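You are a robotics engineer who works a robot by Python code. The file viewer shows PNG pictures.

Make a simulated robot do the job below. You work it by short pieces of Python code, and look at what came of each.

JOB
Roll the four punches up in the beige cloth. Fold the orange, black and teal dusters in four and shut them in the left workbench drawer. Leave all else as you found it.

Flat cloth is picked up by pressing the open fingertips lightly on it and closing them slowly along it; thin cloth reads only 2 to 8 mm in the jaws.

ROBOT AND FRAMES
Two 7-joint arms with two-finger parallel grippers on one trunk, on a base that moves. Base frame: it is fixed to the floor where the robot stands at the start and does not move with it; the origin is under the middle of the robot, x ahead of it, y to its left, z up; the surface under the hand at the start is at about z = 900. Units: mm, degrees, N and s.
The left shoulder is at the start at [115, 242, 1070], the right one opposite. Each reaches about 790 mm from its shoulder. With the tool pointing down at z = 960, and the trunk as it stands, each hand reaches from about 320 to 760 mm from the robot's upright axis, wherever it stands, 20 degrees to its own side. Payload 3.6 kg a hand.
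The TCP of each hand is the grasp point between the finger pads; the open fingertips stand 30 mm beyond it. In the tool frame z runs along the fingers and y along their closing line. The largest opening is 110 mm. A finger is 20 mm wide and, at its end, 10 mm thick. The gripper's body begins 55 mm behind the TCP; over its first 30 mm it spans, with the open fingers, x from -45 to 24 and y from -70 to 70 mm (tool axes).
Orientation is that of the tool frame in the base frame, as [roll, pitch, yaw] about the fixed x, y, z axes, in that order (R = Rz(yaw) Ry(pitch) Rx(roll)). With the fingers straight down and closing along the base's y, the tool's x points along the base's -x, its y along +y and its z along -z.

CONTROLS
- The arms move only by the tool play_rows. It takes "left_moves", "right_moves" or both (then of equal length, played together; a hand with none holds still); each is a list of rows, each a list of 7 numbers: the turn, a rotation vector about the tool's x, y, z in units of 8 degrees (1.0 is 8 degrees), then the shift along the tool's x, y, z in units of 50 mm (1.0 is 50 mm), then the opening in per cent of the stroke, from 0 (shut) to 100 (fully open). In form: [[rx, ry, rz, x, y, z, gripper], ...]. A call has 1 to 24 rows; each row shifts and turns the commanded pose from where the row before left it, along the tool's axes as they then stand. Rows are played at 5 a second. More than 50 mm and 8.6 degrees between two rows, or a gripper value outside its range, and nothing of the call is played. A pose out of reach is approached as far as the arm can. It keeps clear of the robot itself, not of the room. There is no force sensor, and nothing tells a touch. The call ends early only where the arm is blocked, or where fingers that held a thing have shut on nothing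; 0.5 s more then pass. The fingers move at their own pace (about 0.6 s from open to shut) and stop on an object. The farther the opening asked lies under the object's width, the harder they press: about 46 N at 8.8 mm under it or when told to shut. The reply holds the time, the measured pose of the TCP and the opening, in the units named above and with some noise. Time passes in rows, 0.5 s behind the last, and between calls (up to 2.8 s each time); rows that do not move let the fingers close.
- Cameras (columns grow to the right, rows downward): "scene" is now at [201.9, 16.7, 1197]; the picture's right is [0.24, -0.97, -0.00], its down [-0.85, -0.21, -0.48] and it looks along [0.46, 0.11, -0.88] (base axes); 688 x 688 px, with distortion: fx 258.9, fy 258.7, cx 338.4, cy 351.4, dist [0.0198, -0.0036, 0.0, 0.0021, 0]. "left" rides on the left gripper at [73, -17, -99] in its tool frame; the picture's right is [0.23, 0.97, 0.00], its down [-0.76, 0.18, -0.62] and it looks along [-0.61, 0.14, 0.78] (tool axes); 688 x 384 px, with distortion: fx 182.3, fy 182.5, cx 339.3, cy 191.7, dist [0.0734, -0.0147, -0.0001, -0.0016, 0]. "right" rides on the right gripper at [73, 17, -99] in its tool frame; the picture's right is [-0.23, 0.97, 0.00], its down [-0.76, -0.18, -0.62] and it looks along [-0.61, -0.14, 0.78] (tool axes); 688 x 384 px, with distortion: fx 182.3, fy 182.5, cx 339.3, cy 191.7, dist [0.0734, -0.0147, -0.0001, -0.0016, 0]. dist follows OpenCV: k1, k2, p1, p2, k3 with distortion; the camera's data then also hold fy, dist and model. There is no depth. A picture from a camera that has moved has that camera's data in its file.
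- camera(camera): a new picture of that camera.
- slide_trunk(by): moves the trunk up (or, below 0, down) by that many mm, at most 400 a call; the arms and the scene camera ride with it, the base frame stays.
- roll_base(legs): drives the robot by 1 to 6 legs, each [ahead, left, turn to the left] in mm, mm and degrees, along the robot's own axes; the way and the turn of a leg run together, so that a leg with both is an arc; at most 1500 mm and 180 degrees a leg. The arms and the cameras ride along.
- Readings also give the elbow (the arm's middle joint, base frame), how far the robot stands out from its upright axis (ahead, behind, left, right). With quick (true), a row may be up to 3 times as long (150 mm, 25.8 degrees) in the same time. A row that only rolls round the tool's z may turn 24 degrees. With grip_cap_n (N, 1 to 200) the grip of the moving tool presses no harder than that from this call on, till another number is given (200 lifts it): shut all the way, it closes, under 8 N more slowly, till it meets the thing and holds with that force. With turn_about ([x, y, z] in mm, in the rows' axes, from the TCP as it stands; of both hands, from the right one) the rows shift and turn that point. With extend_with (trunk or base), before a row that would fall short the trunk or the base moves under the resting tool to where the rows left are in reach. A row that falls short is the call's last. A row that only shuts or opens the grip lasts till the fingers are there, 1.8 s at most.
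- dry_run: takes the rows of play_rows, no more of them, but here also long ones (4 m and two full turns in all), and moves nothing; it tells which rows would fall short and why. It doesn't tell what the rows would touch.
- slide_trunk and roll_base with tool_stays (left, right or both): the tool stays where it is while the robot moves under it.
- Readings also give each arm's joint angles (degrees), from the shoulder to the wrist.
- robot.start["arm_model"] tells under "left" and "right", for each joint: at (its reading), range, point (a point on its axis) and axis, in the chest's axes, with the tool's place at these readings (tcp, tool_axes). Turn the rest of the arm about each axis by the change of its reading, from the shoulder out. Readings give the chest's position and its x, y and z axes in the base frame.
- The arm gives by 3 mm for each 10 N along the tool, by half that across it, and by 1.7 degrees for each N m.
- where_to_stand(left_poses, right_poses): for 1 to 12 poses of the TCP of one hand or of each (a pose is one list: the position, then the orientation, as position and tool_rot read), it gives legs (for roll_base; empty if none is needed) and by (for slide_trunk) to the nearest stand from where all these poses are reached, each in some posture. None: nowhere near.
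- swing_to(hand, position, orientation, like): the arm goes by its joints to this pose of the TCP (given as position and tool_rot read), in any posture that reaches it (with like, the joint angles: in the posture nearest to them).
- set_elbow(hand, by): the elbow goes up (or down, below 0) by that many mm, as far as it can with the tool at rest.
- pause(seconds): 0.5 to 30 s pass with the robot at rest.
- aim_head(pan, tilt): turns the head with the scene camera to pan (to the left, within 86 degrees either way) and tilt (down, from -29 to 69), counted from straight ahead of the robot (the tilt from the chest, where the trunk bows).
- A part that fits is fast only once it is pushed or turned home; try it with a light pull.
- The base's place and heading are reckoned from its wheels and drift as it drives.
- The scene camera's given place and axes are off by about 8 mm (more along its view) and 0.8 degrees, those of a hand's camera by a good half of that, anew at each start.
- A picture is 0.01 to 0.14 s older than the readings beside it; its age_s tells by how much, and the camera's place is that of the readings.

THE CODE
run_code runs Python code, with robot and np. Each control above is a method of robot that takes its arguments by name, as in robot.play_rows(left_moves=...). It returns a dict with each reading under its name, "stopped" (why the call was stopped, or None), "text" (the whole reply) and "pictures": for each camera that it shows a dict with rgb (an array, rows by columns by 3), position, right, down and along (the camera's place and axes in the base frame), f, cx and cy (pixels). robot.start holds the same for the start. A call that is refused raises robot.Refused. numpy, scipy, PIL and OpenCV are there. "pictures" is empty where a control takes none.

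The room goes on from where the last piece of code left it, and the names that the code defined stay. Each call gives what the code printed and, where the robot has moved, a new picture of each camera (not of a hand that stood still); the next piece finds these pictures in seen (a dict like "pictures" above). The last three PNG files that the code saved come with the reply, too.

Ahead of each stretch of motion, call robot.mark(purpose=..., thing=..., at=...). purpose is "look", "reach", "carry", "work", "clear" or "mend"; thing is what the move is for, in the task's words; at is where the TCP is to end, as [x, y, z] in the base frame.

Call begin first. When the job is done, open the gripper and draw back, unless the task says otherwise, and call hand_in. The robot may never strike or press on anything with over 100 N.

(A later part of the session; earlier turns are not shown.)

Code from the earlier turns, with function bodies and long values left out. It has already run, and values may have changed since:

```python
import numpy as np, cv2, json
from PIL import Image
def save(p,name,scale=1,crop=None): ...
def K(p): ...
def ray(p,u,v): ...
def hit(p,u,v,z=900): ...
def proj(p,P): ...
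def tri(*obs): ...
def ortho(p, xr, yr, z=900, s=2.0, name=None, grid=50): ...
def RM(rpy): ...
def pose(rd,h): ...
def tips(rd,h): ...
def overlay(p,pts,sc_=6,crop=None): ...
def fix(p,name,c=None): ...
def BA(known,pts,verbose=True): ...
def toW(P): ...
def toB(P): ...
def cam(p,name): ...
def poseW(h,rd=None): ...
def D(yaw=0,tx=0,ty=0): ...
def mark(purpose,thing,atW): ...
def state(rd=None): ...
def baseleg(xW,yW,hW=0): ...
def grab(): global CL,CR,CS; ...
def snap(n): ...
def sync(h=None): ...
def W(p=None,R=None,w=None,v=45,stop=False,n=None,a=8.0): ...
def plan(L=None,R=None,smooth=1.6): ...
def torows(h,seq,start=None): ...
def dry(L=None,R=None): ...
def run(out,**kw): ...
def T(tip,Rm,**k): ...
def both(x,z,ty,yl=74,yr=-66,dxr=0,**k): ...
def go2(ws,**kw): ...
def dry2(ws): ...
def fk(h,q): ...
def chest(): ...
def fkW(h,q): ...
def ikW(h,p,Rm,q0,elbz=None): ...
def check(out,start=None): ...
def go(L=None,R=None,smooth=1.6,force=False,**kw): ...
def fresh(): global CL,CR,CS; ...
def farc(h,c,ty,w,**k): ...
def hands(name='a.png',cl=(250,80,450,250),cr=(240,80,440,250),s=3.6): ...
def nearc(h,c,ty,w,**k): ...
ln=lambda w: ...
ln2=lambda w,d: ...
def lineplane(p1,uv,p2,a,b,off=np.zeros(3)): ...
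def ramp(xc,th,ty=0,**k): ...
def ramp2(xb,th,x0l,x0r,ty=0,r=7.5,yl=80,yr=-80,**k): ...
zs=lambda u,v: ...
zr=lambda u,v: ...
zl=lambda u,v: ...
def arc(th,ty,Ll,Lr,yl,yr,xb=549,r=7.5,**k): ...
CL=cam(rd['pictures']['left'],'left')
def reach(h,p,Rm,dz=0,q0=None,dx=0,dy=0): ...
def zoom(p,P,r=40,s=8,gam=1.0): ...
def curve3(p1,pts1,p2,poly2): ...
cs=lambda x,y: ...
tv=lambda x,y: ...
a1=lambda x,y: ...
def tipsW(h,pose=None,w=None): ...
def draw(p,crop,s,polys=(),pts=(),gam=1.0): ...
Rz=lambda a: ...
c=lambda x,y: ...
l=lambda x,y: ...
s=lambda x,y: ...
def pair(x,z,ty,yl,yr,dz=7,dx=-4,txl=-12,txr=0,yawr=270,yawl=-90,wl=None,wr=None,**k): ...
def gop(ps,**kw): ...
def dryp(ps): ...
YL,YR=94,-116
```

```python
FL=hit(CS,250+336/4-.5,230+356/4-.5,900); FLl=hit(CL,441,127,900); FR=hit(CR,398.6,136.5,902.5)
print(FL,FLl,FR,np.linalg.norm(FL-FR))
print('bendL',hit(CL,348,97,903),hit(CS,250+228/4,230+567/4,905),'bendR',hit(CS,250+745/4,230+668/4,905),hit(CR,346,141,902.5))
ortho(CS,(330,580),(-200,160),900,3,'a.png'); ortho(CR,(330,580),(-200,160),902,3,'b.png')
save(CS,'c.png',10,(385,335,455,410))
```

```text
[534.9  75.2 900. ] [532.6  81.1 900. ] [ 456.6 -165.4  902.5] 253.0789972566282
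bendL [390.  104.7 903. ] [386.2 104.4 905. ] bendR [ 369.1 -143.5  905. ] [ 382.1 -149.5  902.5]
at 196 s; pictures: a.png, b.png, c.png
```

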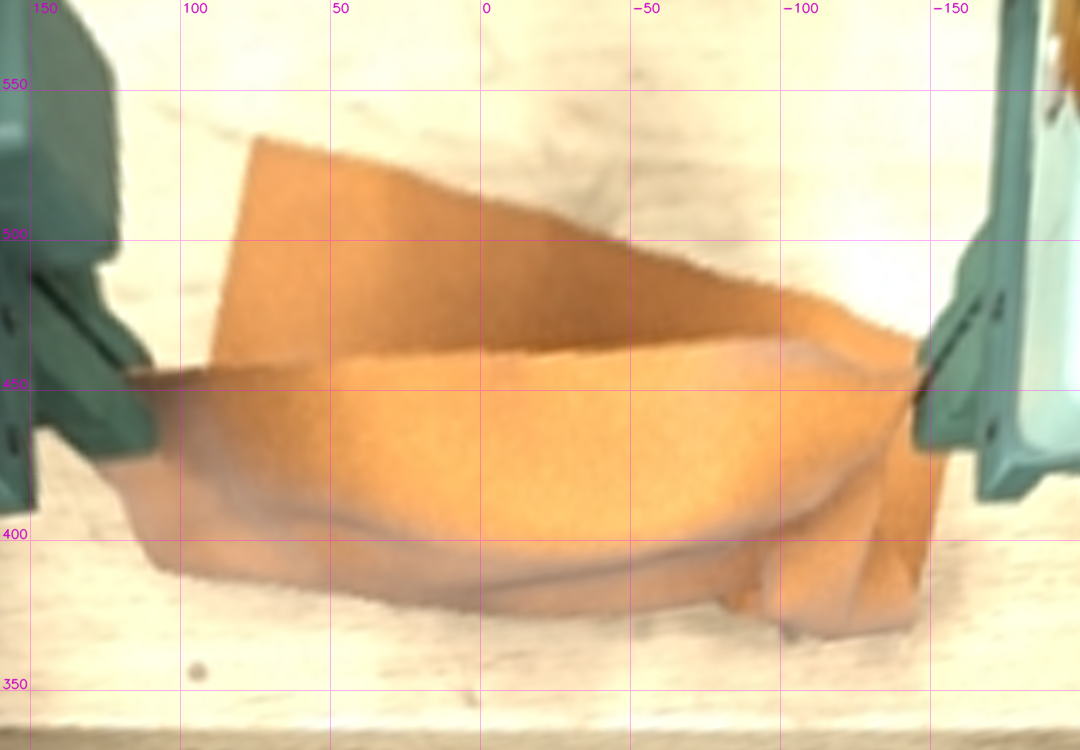

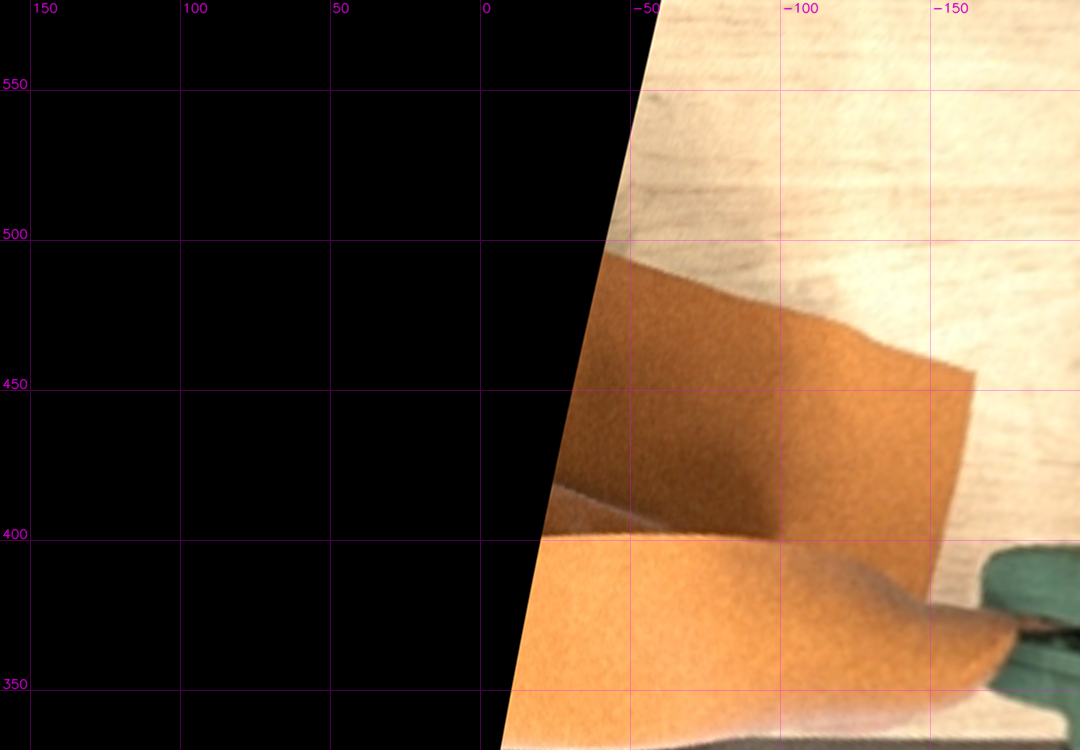

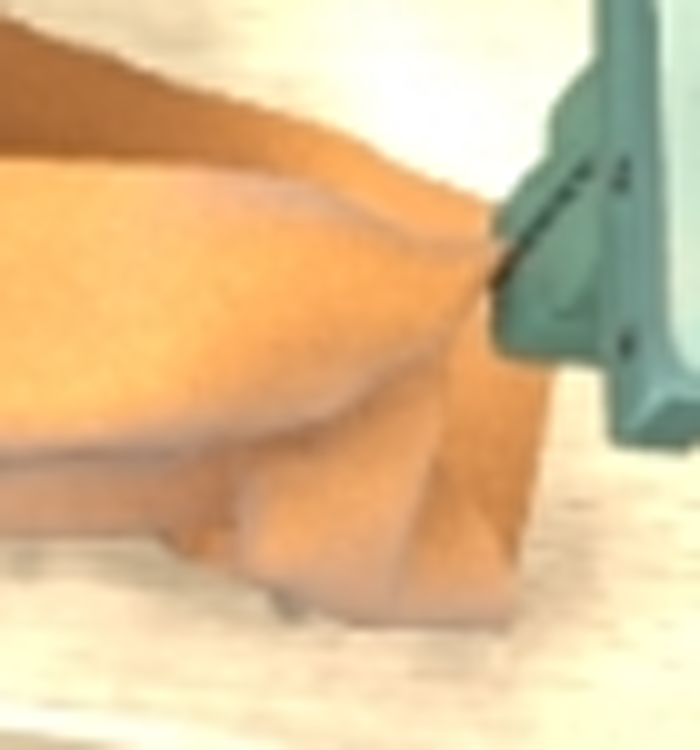

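```python
for x,ty in((310,5),(295,12),(280,18)):
    _=dryp([pair(345,1100,0,YL,YR),pair(x,1175,ty,YL,YR),pair(x,1070,ty,YL,YR),pair(x,975,ty,YL,YR),pair(450,950,15,YL,YR),pair(615,945,0,YL,YR),pair(500,1020,-10,YL,YR),pair(392,908,-18,YL,YR)])
```

```text
every row is in reach
every row is in reach
left hand would fall short: row 2 (row 2: joint 5 at its end (1 is at the shoulder); short by 15.0 mm and 3.0 degrees; another posture of the arm reaches the last pose; with extend_with the robot looks for a place from which the rows are in reach)
at 196 s; pictures: scene
```

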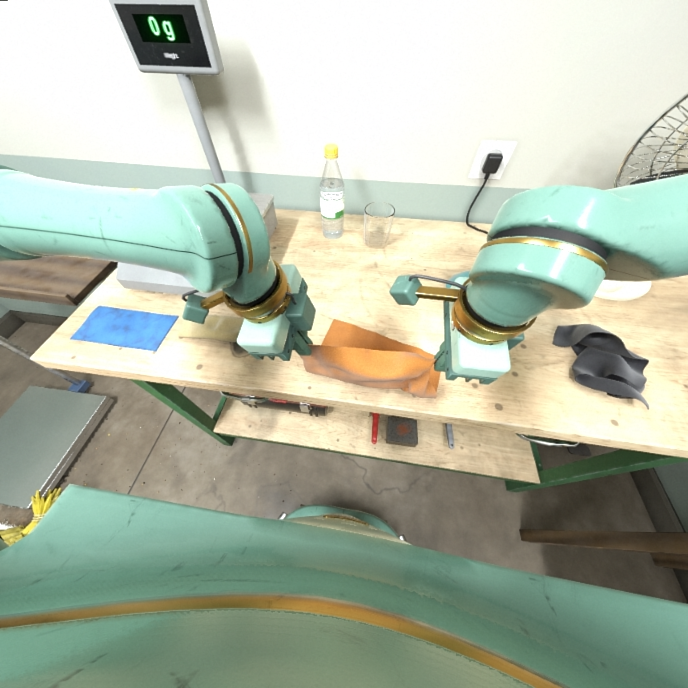

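```python
YL,YR=96,-119
mark('mend','orange duster: draw it flat over the bench edge',[300,YL,1010])
gop([pair(340,1100,0,YL,YR,v=40),pair(298,1172,11,YL,YR,v=35),pair(295,1110,12,YL,YR,v=30),pair(297,985,12,YL,YR,v=40)])
fresh(); save(CS,'a.png',4,(250,290,490,490)); save(CL,'b.png',2); save(CR,'c.png',2)
```

```text
left [ 302.8  102.7 1014.9] err [-0.3  0.5  1.2] rot 0.6 w 1.9 rows 10 q [94, 43, -93, 133, 124, -90, 27]
right [ 297.  -120.8 1023.9] err [-2.2 -1.8  2.6] rot 0.4 w 2.5 rows 10 q [113, 34, -110, 132, -99, 87, -25]
at 199 s; pictures: scene, right, left, a.png, b.png, c.png
```

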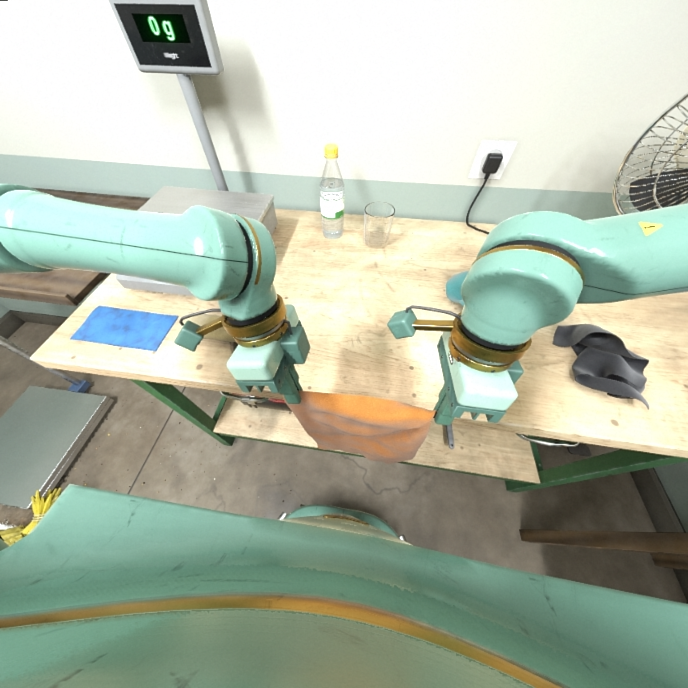

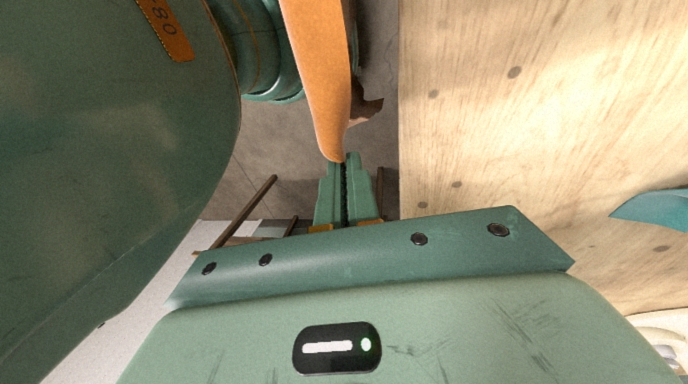

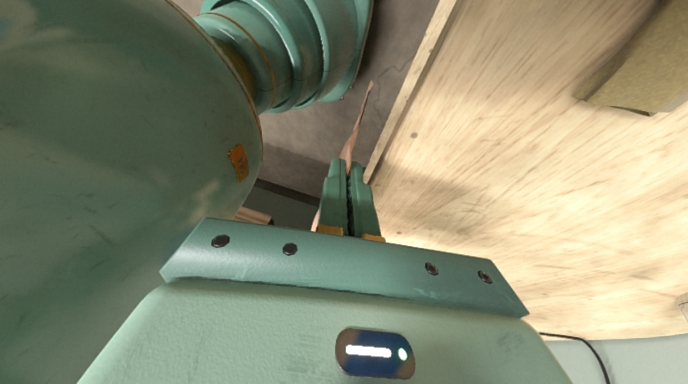

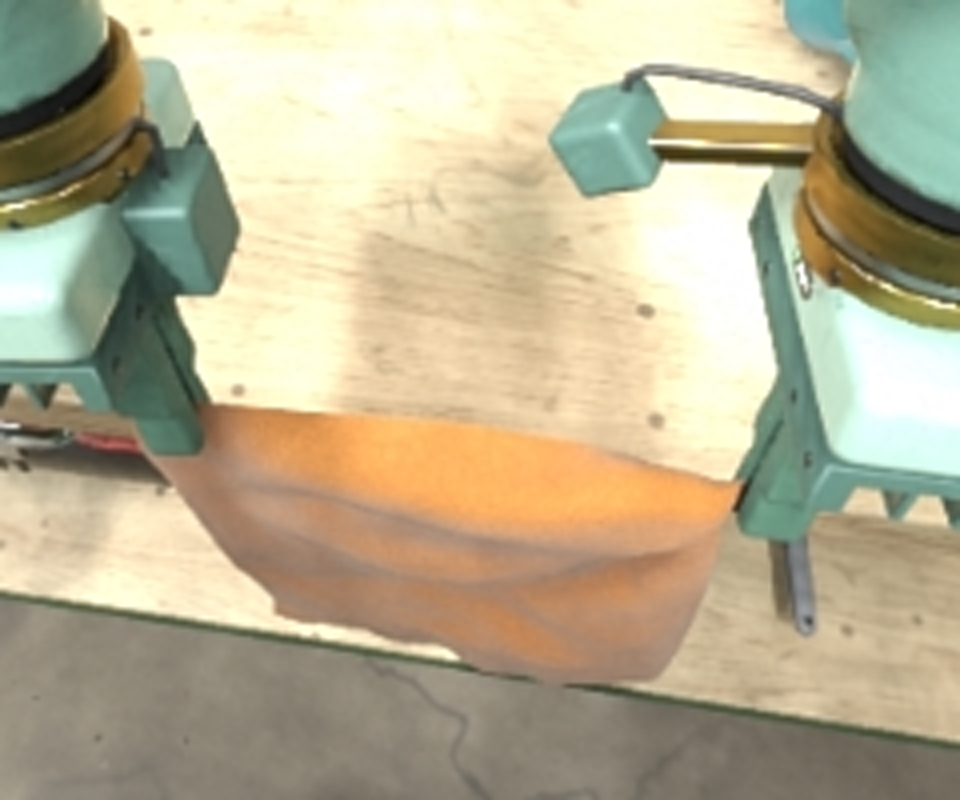

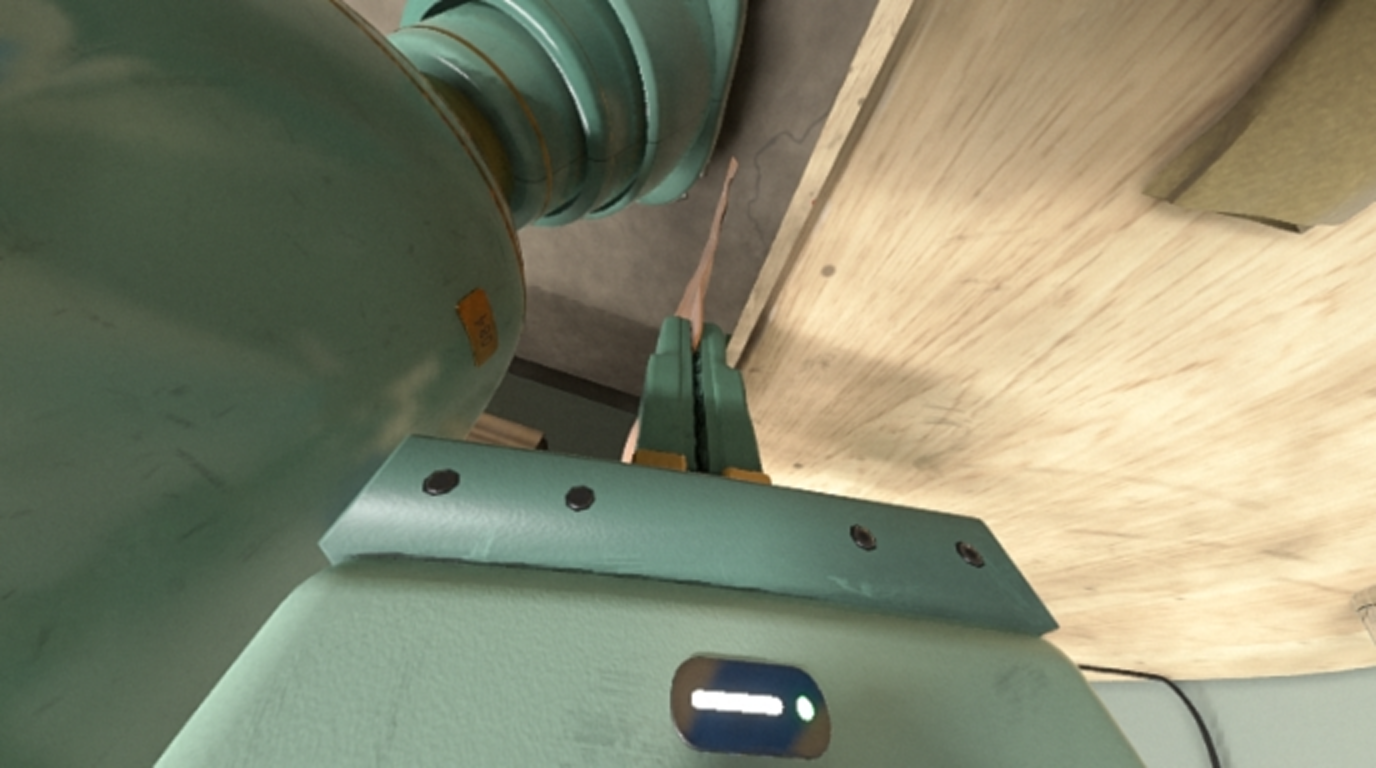

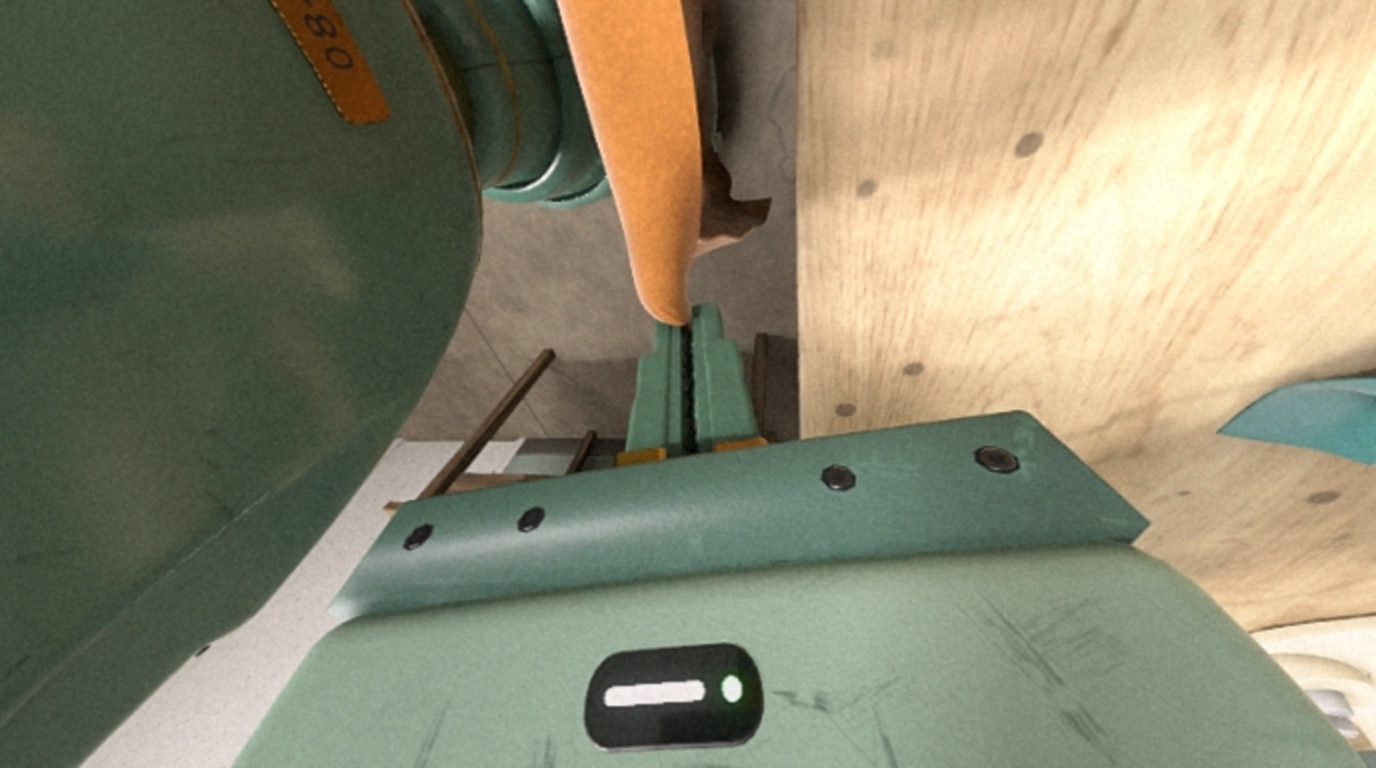

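```python
mark('work','orange duster: draw it flat over the bench edge',[570,YL,970])
gop([pair(345,955,14,YL+14,YR+14,v=25),pair(430,935,15,YL+20,YR+20,v=30),pair(565,938,10,YL+8,YR+8,v=35)])
fresh(); save(CS,'a.png',4,(250,230,490,450)); save(CL,'b.png',2); save(CR,'c.png',2)
```

```text
left [570.  110.5 969.9] err [-0.1  0.2  3. ] rot 0.4 w 1.9 rows 10 q [88, 20, -87, 61, 130, -103, -17]
right [ 564.1 -112.8  976.2] err [-2.1 -1.8  1.7] rot 0.5 w 2.5 rows 10 q [103, 11, -116, 58, -93, 96, -79]
at 203 s; pictures: scene, right, left, a.png, b.png, c.png
```

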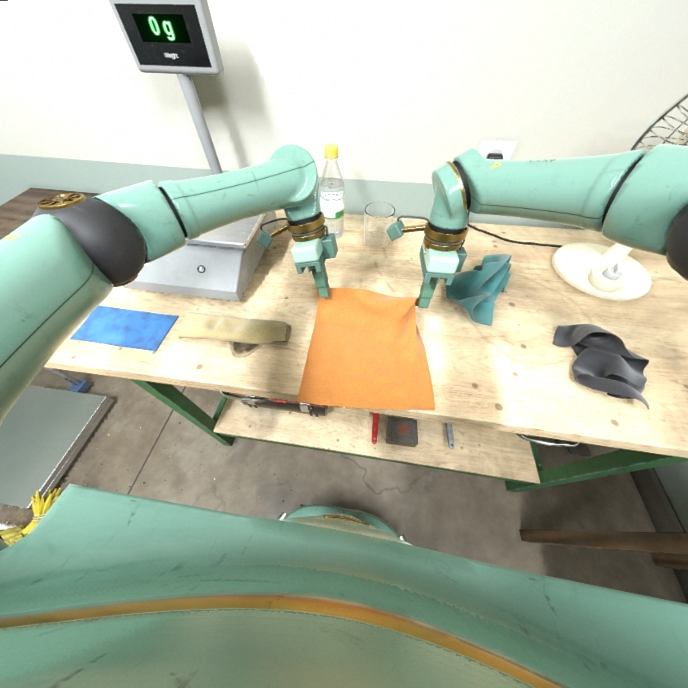

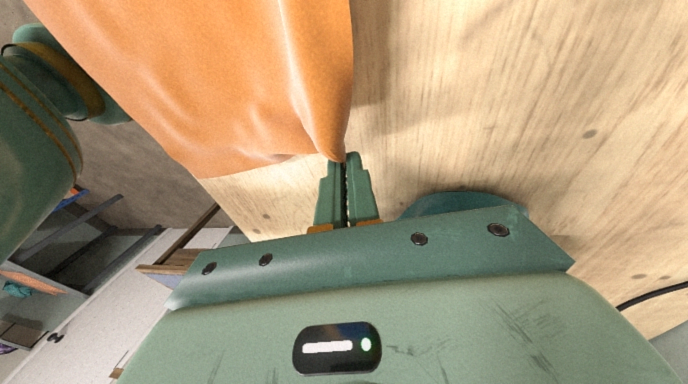

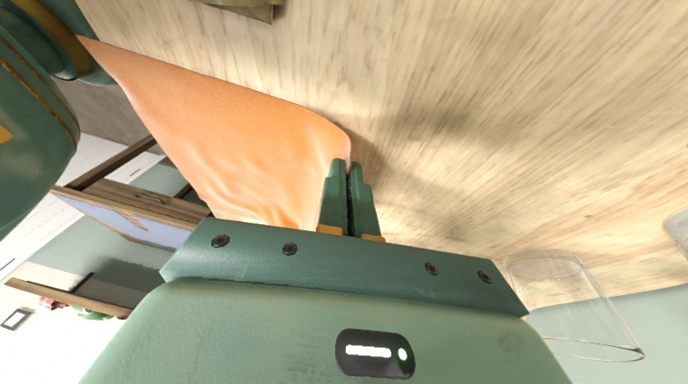

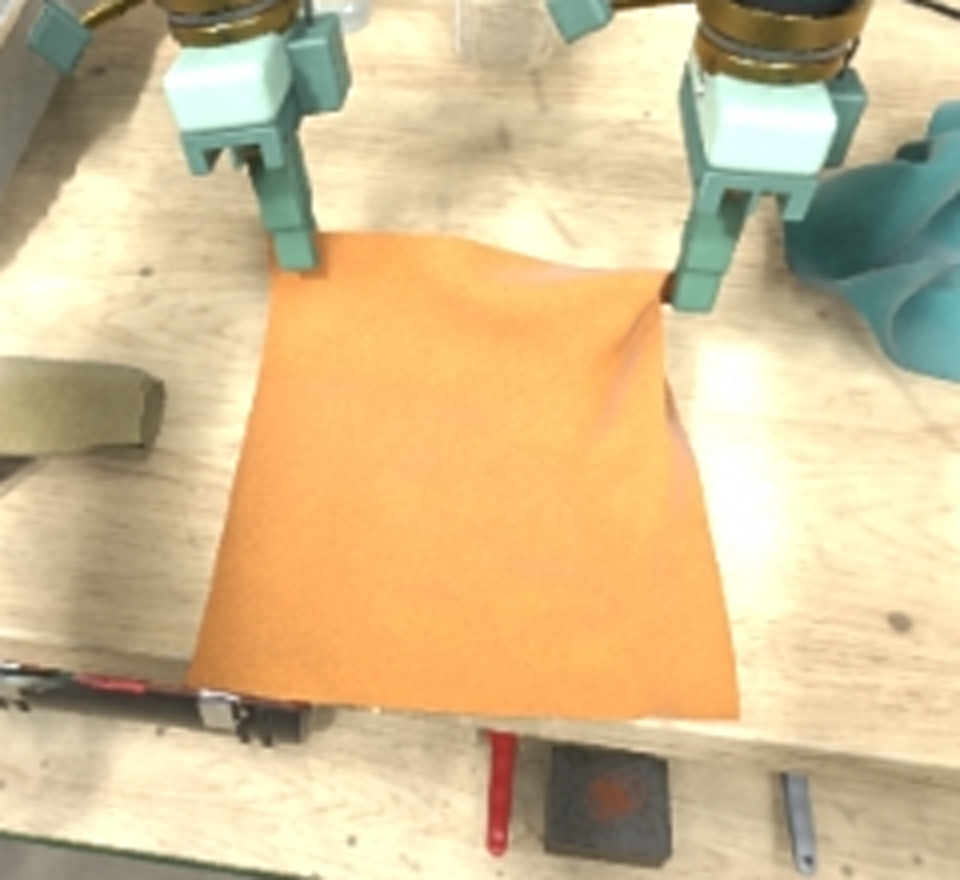

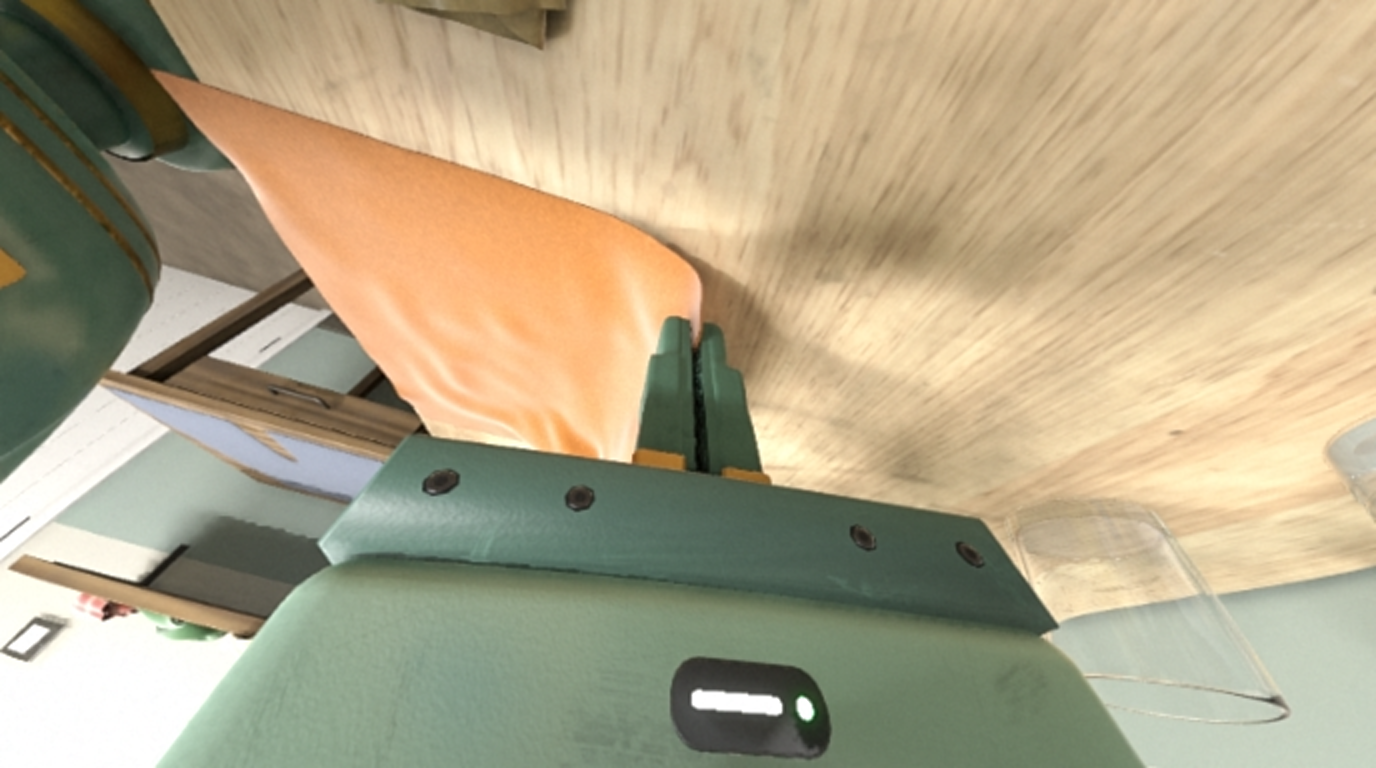

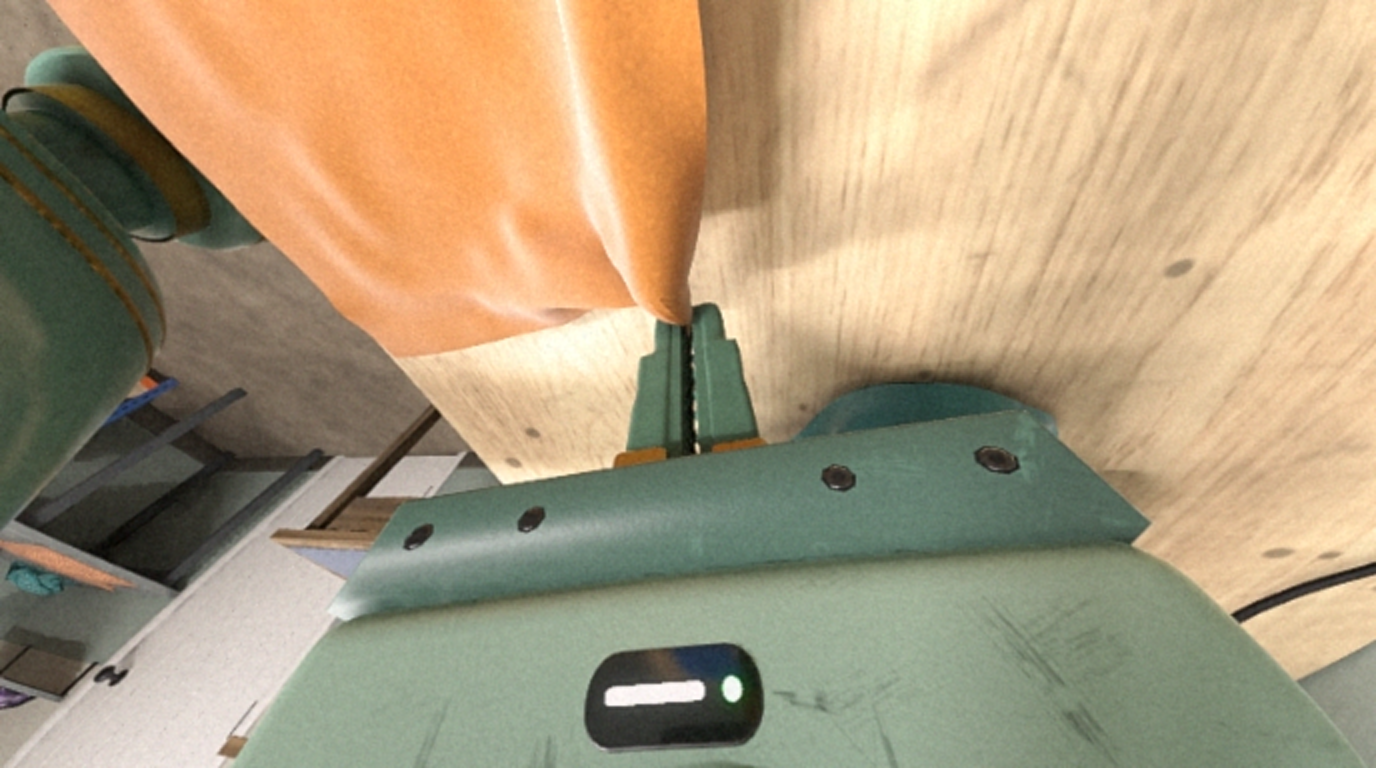

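```python
print(hit(CS,250+188/4-.5,230+682/4-.5,899),hit(CS,250+740/4-.5,230+718/4-.5,900))
l,r_=pair(622,930,-4,YL+6,YR+6,dx=-20)
gop([(dict(l,v=25),r_)])
fresh(); ortho(CS,(320,680),(-200,160),900,3,'a.png'); save(CL,'b.png',2); save(CR,'c.png',2)
```

```text
[327.5 112.1 899. ] [ 347.2 -140.6  900. ]
left [620.5 108.  962.7] err [ 0.5 -0.3  3.4] rot 0.3 w 1.9 rows 2 q [86, 18, -84, 58, 114, -90, -25]
right [ 598.1 -114.5  968.1] err [-1.8 -1.5  1.2] rot 0.4 w 2.5 rows 2 q [102, 13, -115, 63, -100, 82, -67]
at 204 s; pictures: scene, right, left, a.png, b.png, c.png
```

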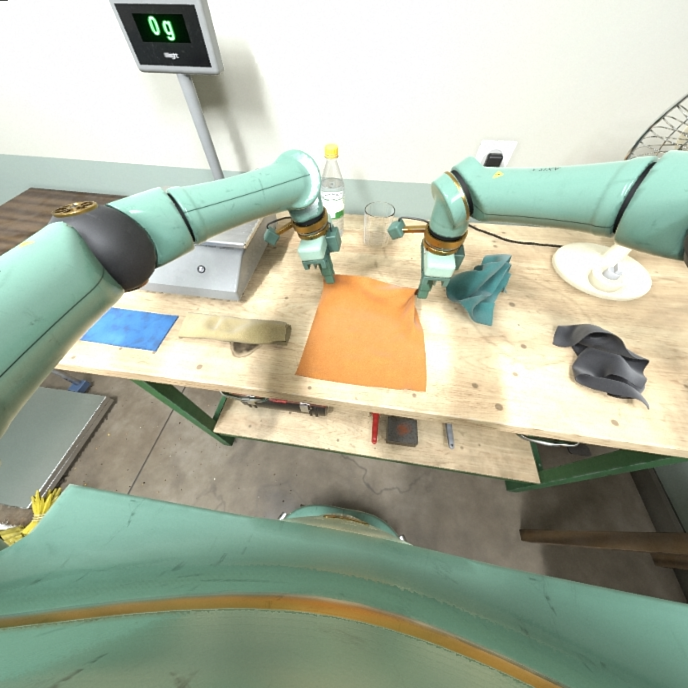

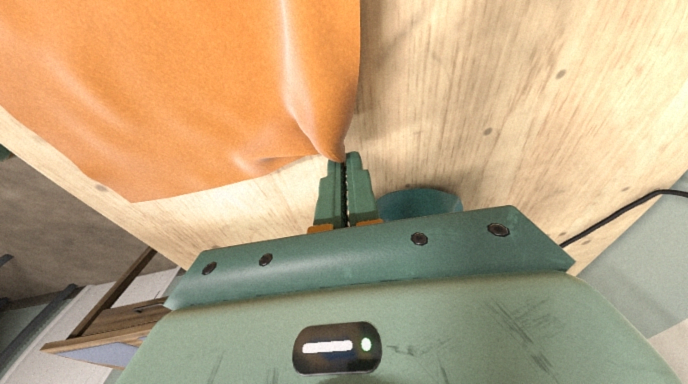

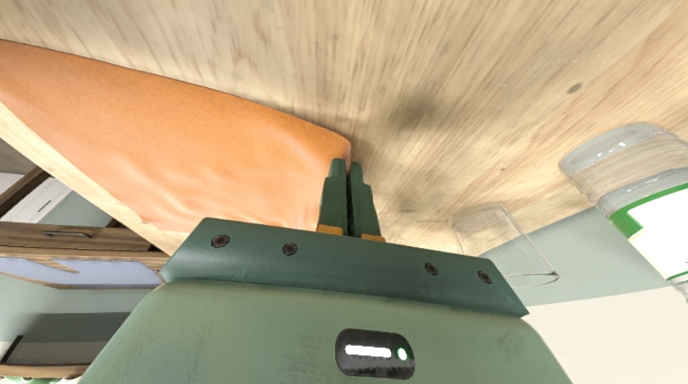

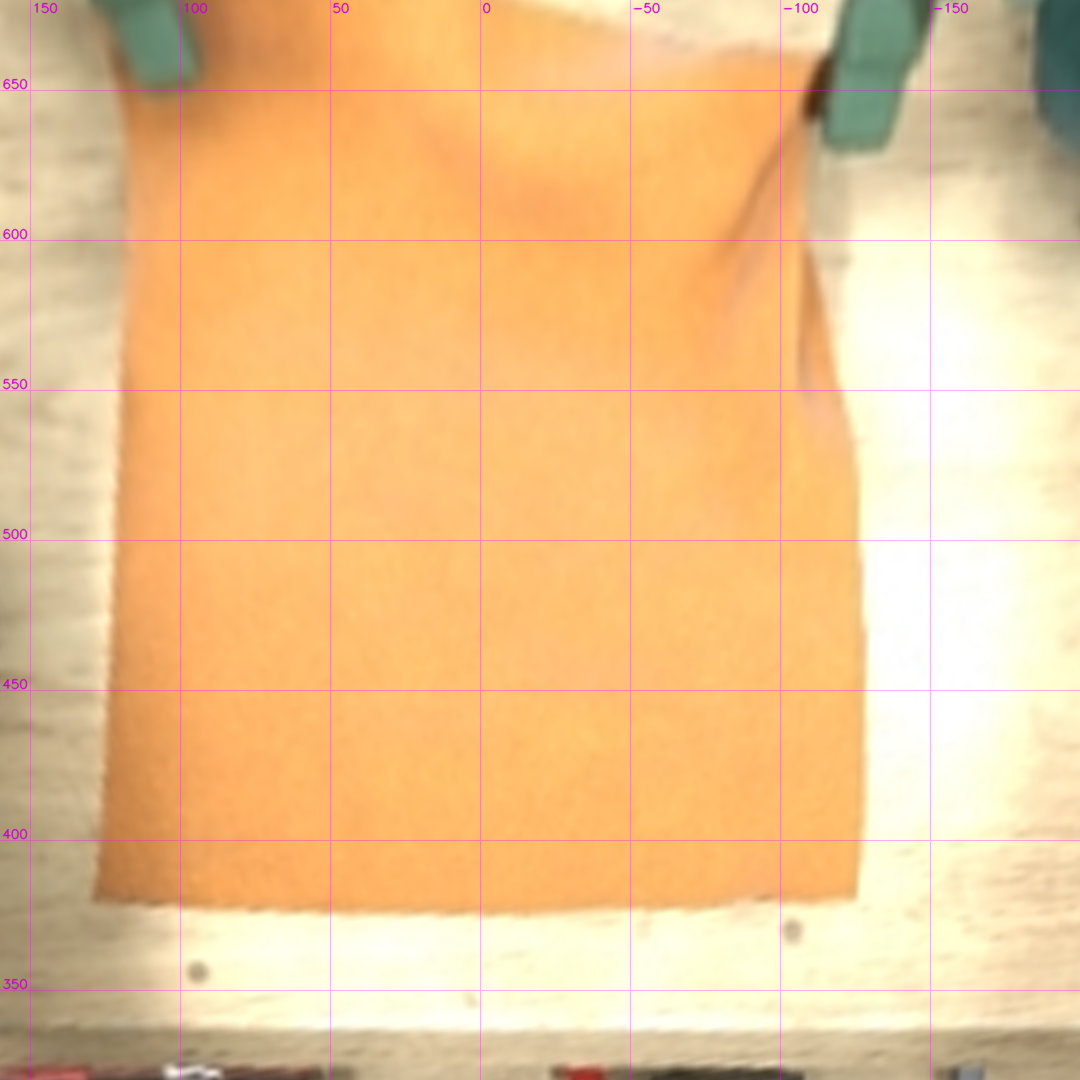

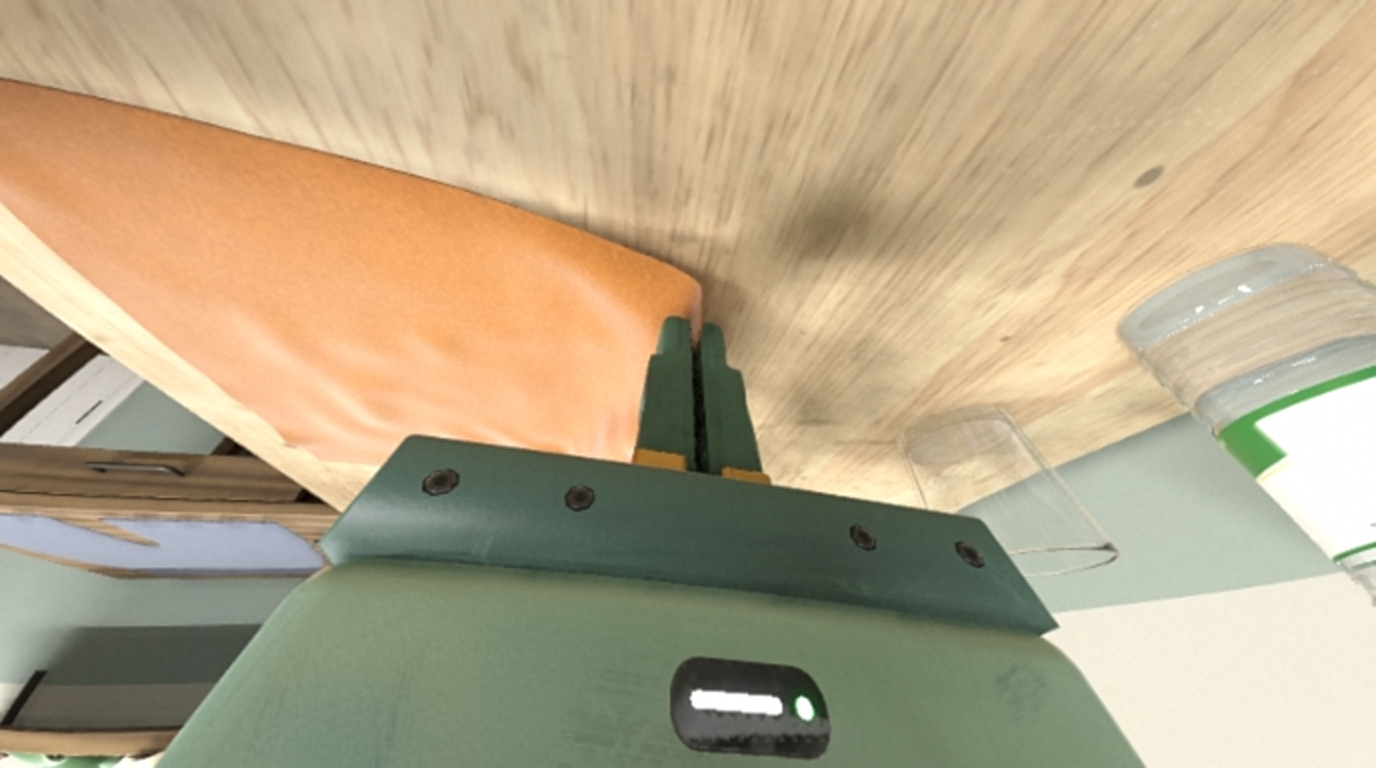

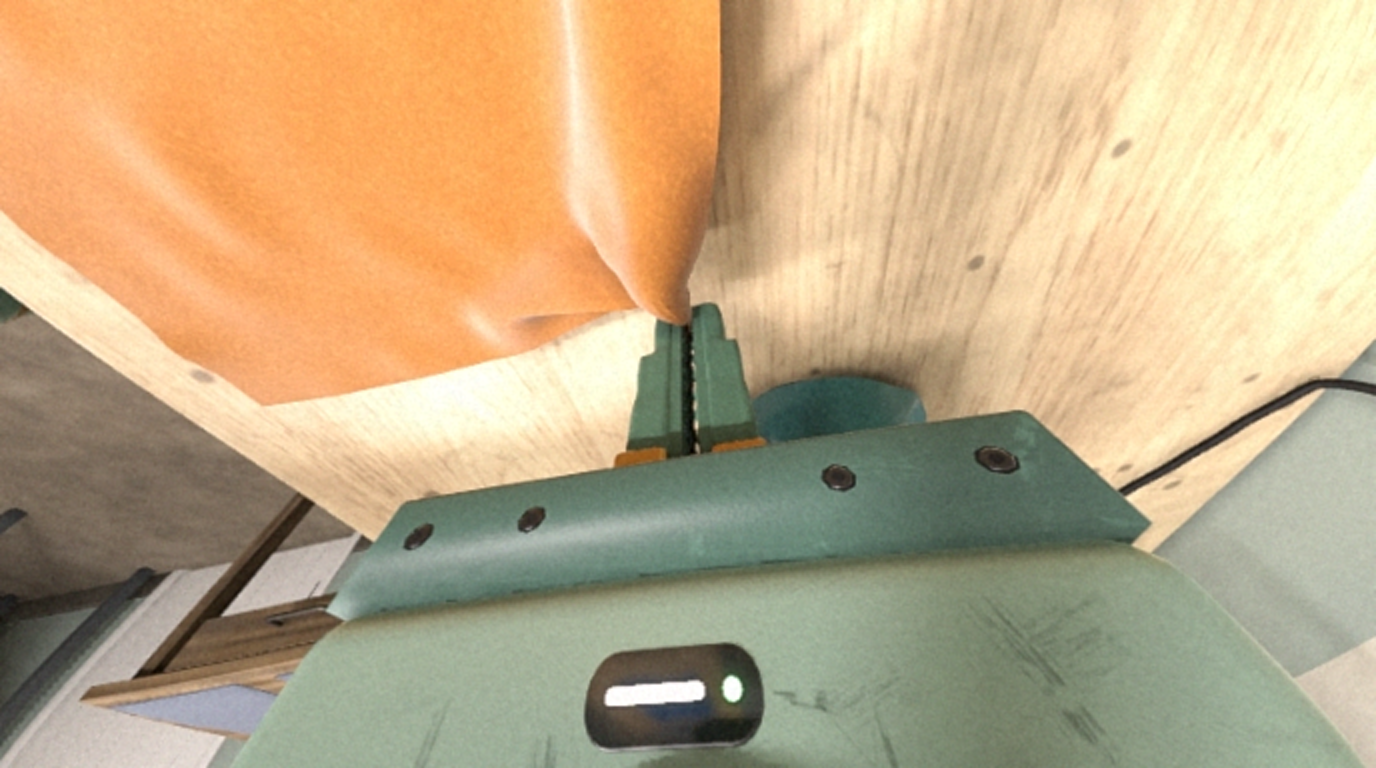

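```python
mark('work','orange duster: first fold',[390,118,940])
gop([pair(585,975,-8,104,-110,dx=-16,v=30),pair(535,995,-12,107,-107,dx=-8,v=30),pair(480,990,-16,110,-104,dx=0,v=30),pair(432,960,-20,112,-102,dx=6,v=30),pair(400,914,-20,113,-101,dx=9,dz=4,v=25)])
fresh(); ortho(CS,(320,600),(-200,180),903,3,'a.png'); save(CL,'b.png',2); save(CR,'c.png',2)
```

```text
left [390.9 119.6 943.5] err [0.9 0.4 1.9] rot 0.3 w 1.9 rows 10 q [81, 46, -97, 133, 74, -86, 26]
right [ 395.6 -103.3  948.2] err [-3.2 -2.3  2. ] rot 0.5 w 2.5 rows 10 q [109, 24, -124, 127, -141, 78, -1]
at 206 s; pictures: scene, right, left, a.png, b.png, c.png
```

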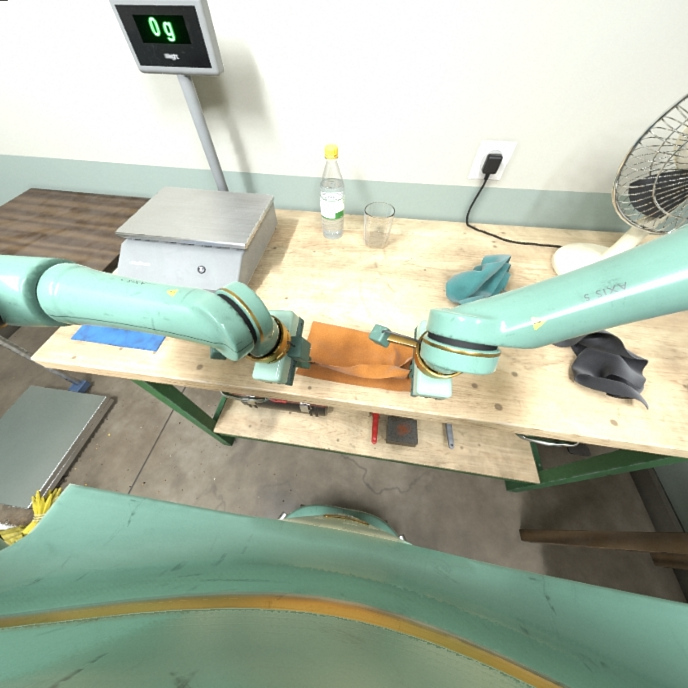

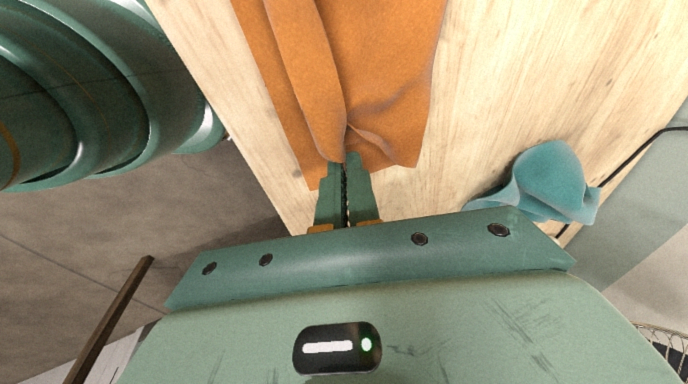

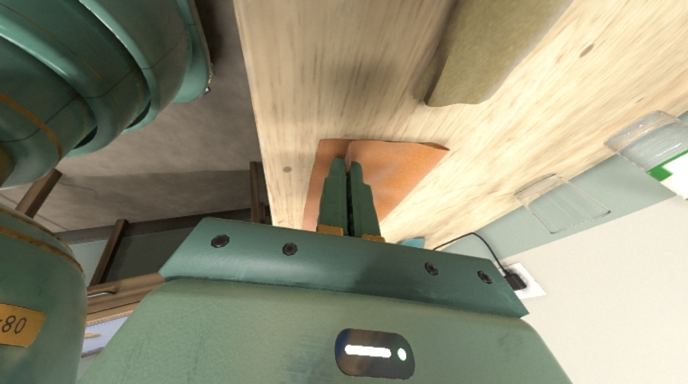

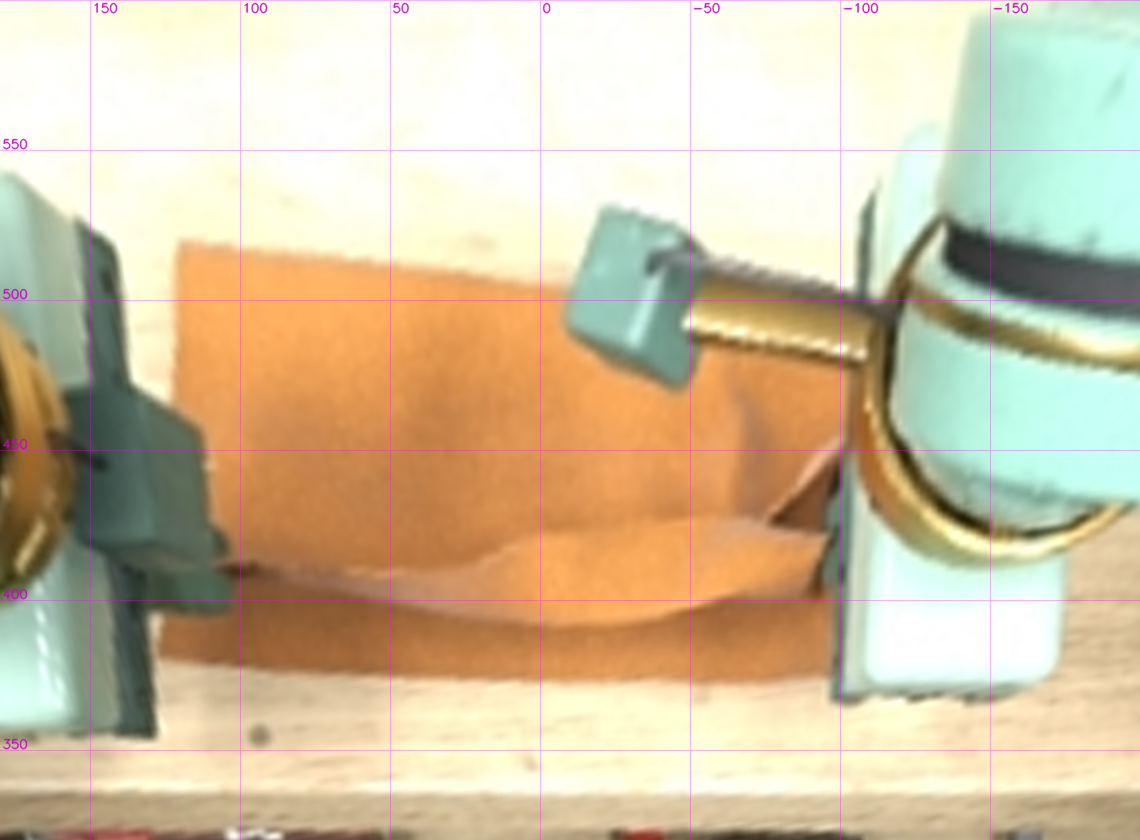

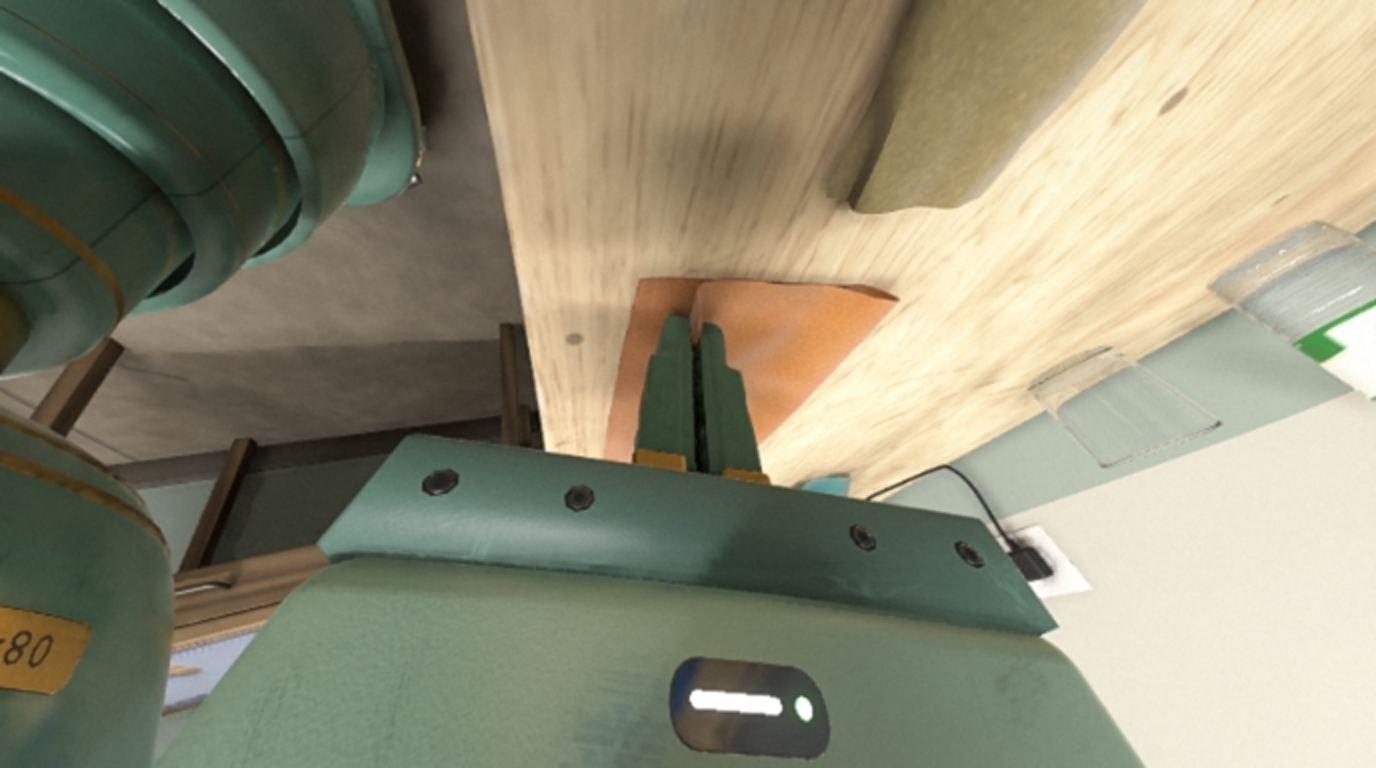

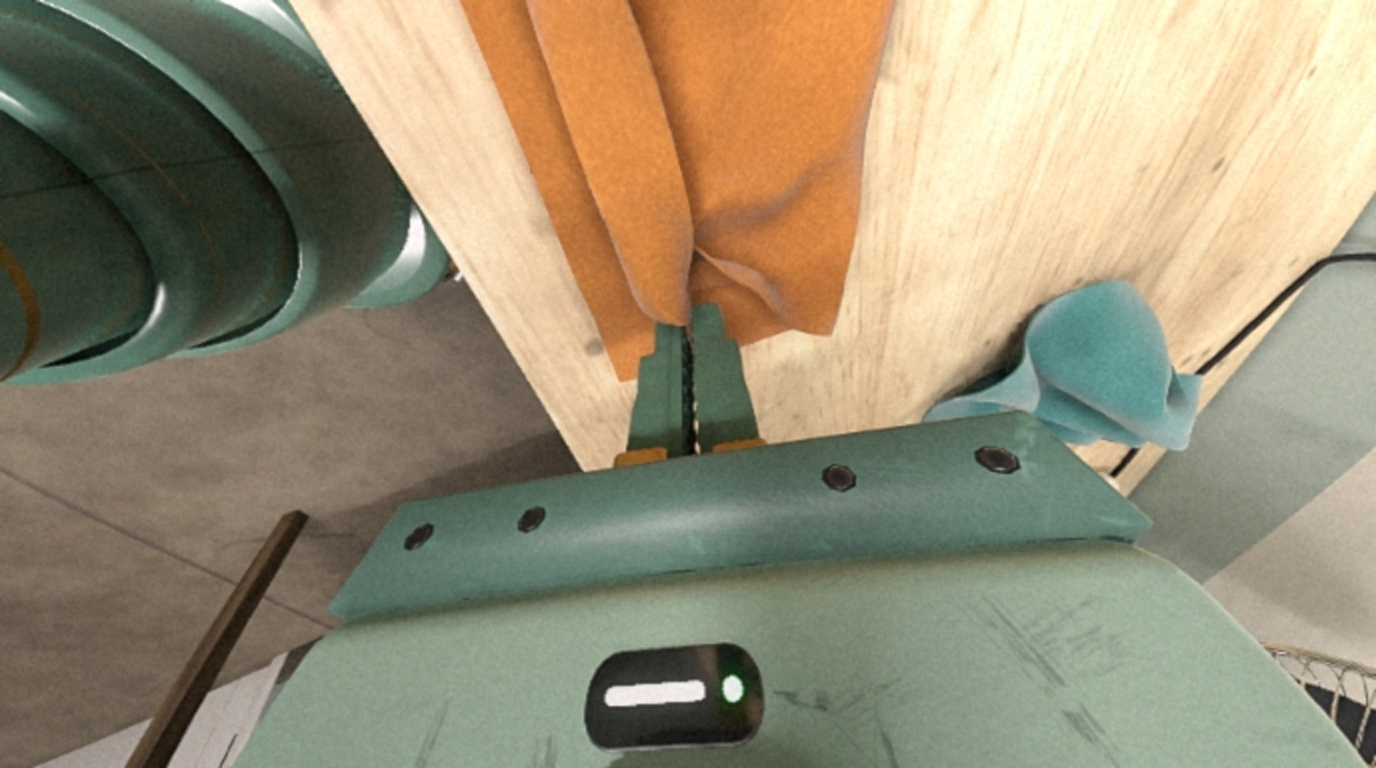

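```python
go(L=[T([395,114,908],D(-90,-12,-24),v=15)],R=[T([386,-112,911],D(235,0,-20),v=15)])
fresh(); ortho(CS,(320,600),(-200,180),903,3,'a.png'); save(CL,'b.png',2); save(CR,'c.png',2)
```

```text
left [383.3 119.1 936.3] err [ 0.3 -1.1  1.5] rot 0.4 w 1.9 rows 5 q [79, 47, -99, 136, 66, -87, 29]
right [ 373.4 -113.7  942.6] err [-2.3 -1.7  3.4] rot 0.6 w 2.5 rows 5 q [102, 30, -118, 132, -150, 88, 29]
at 207 s; pictures: scene, right, left, a.png, b.png, c.png
```

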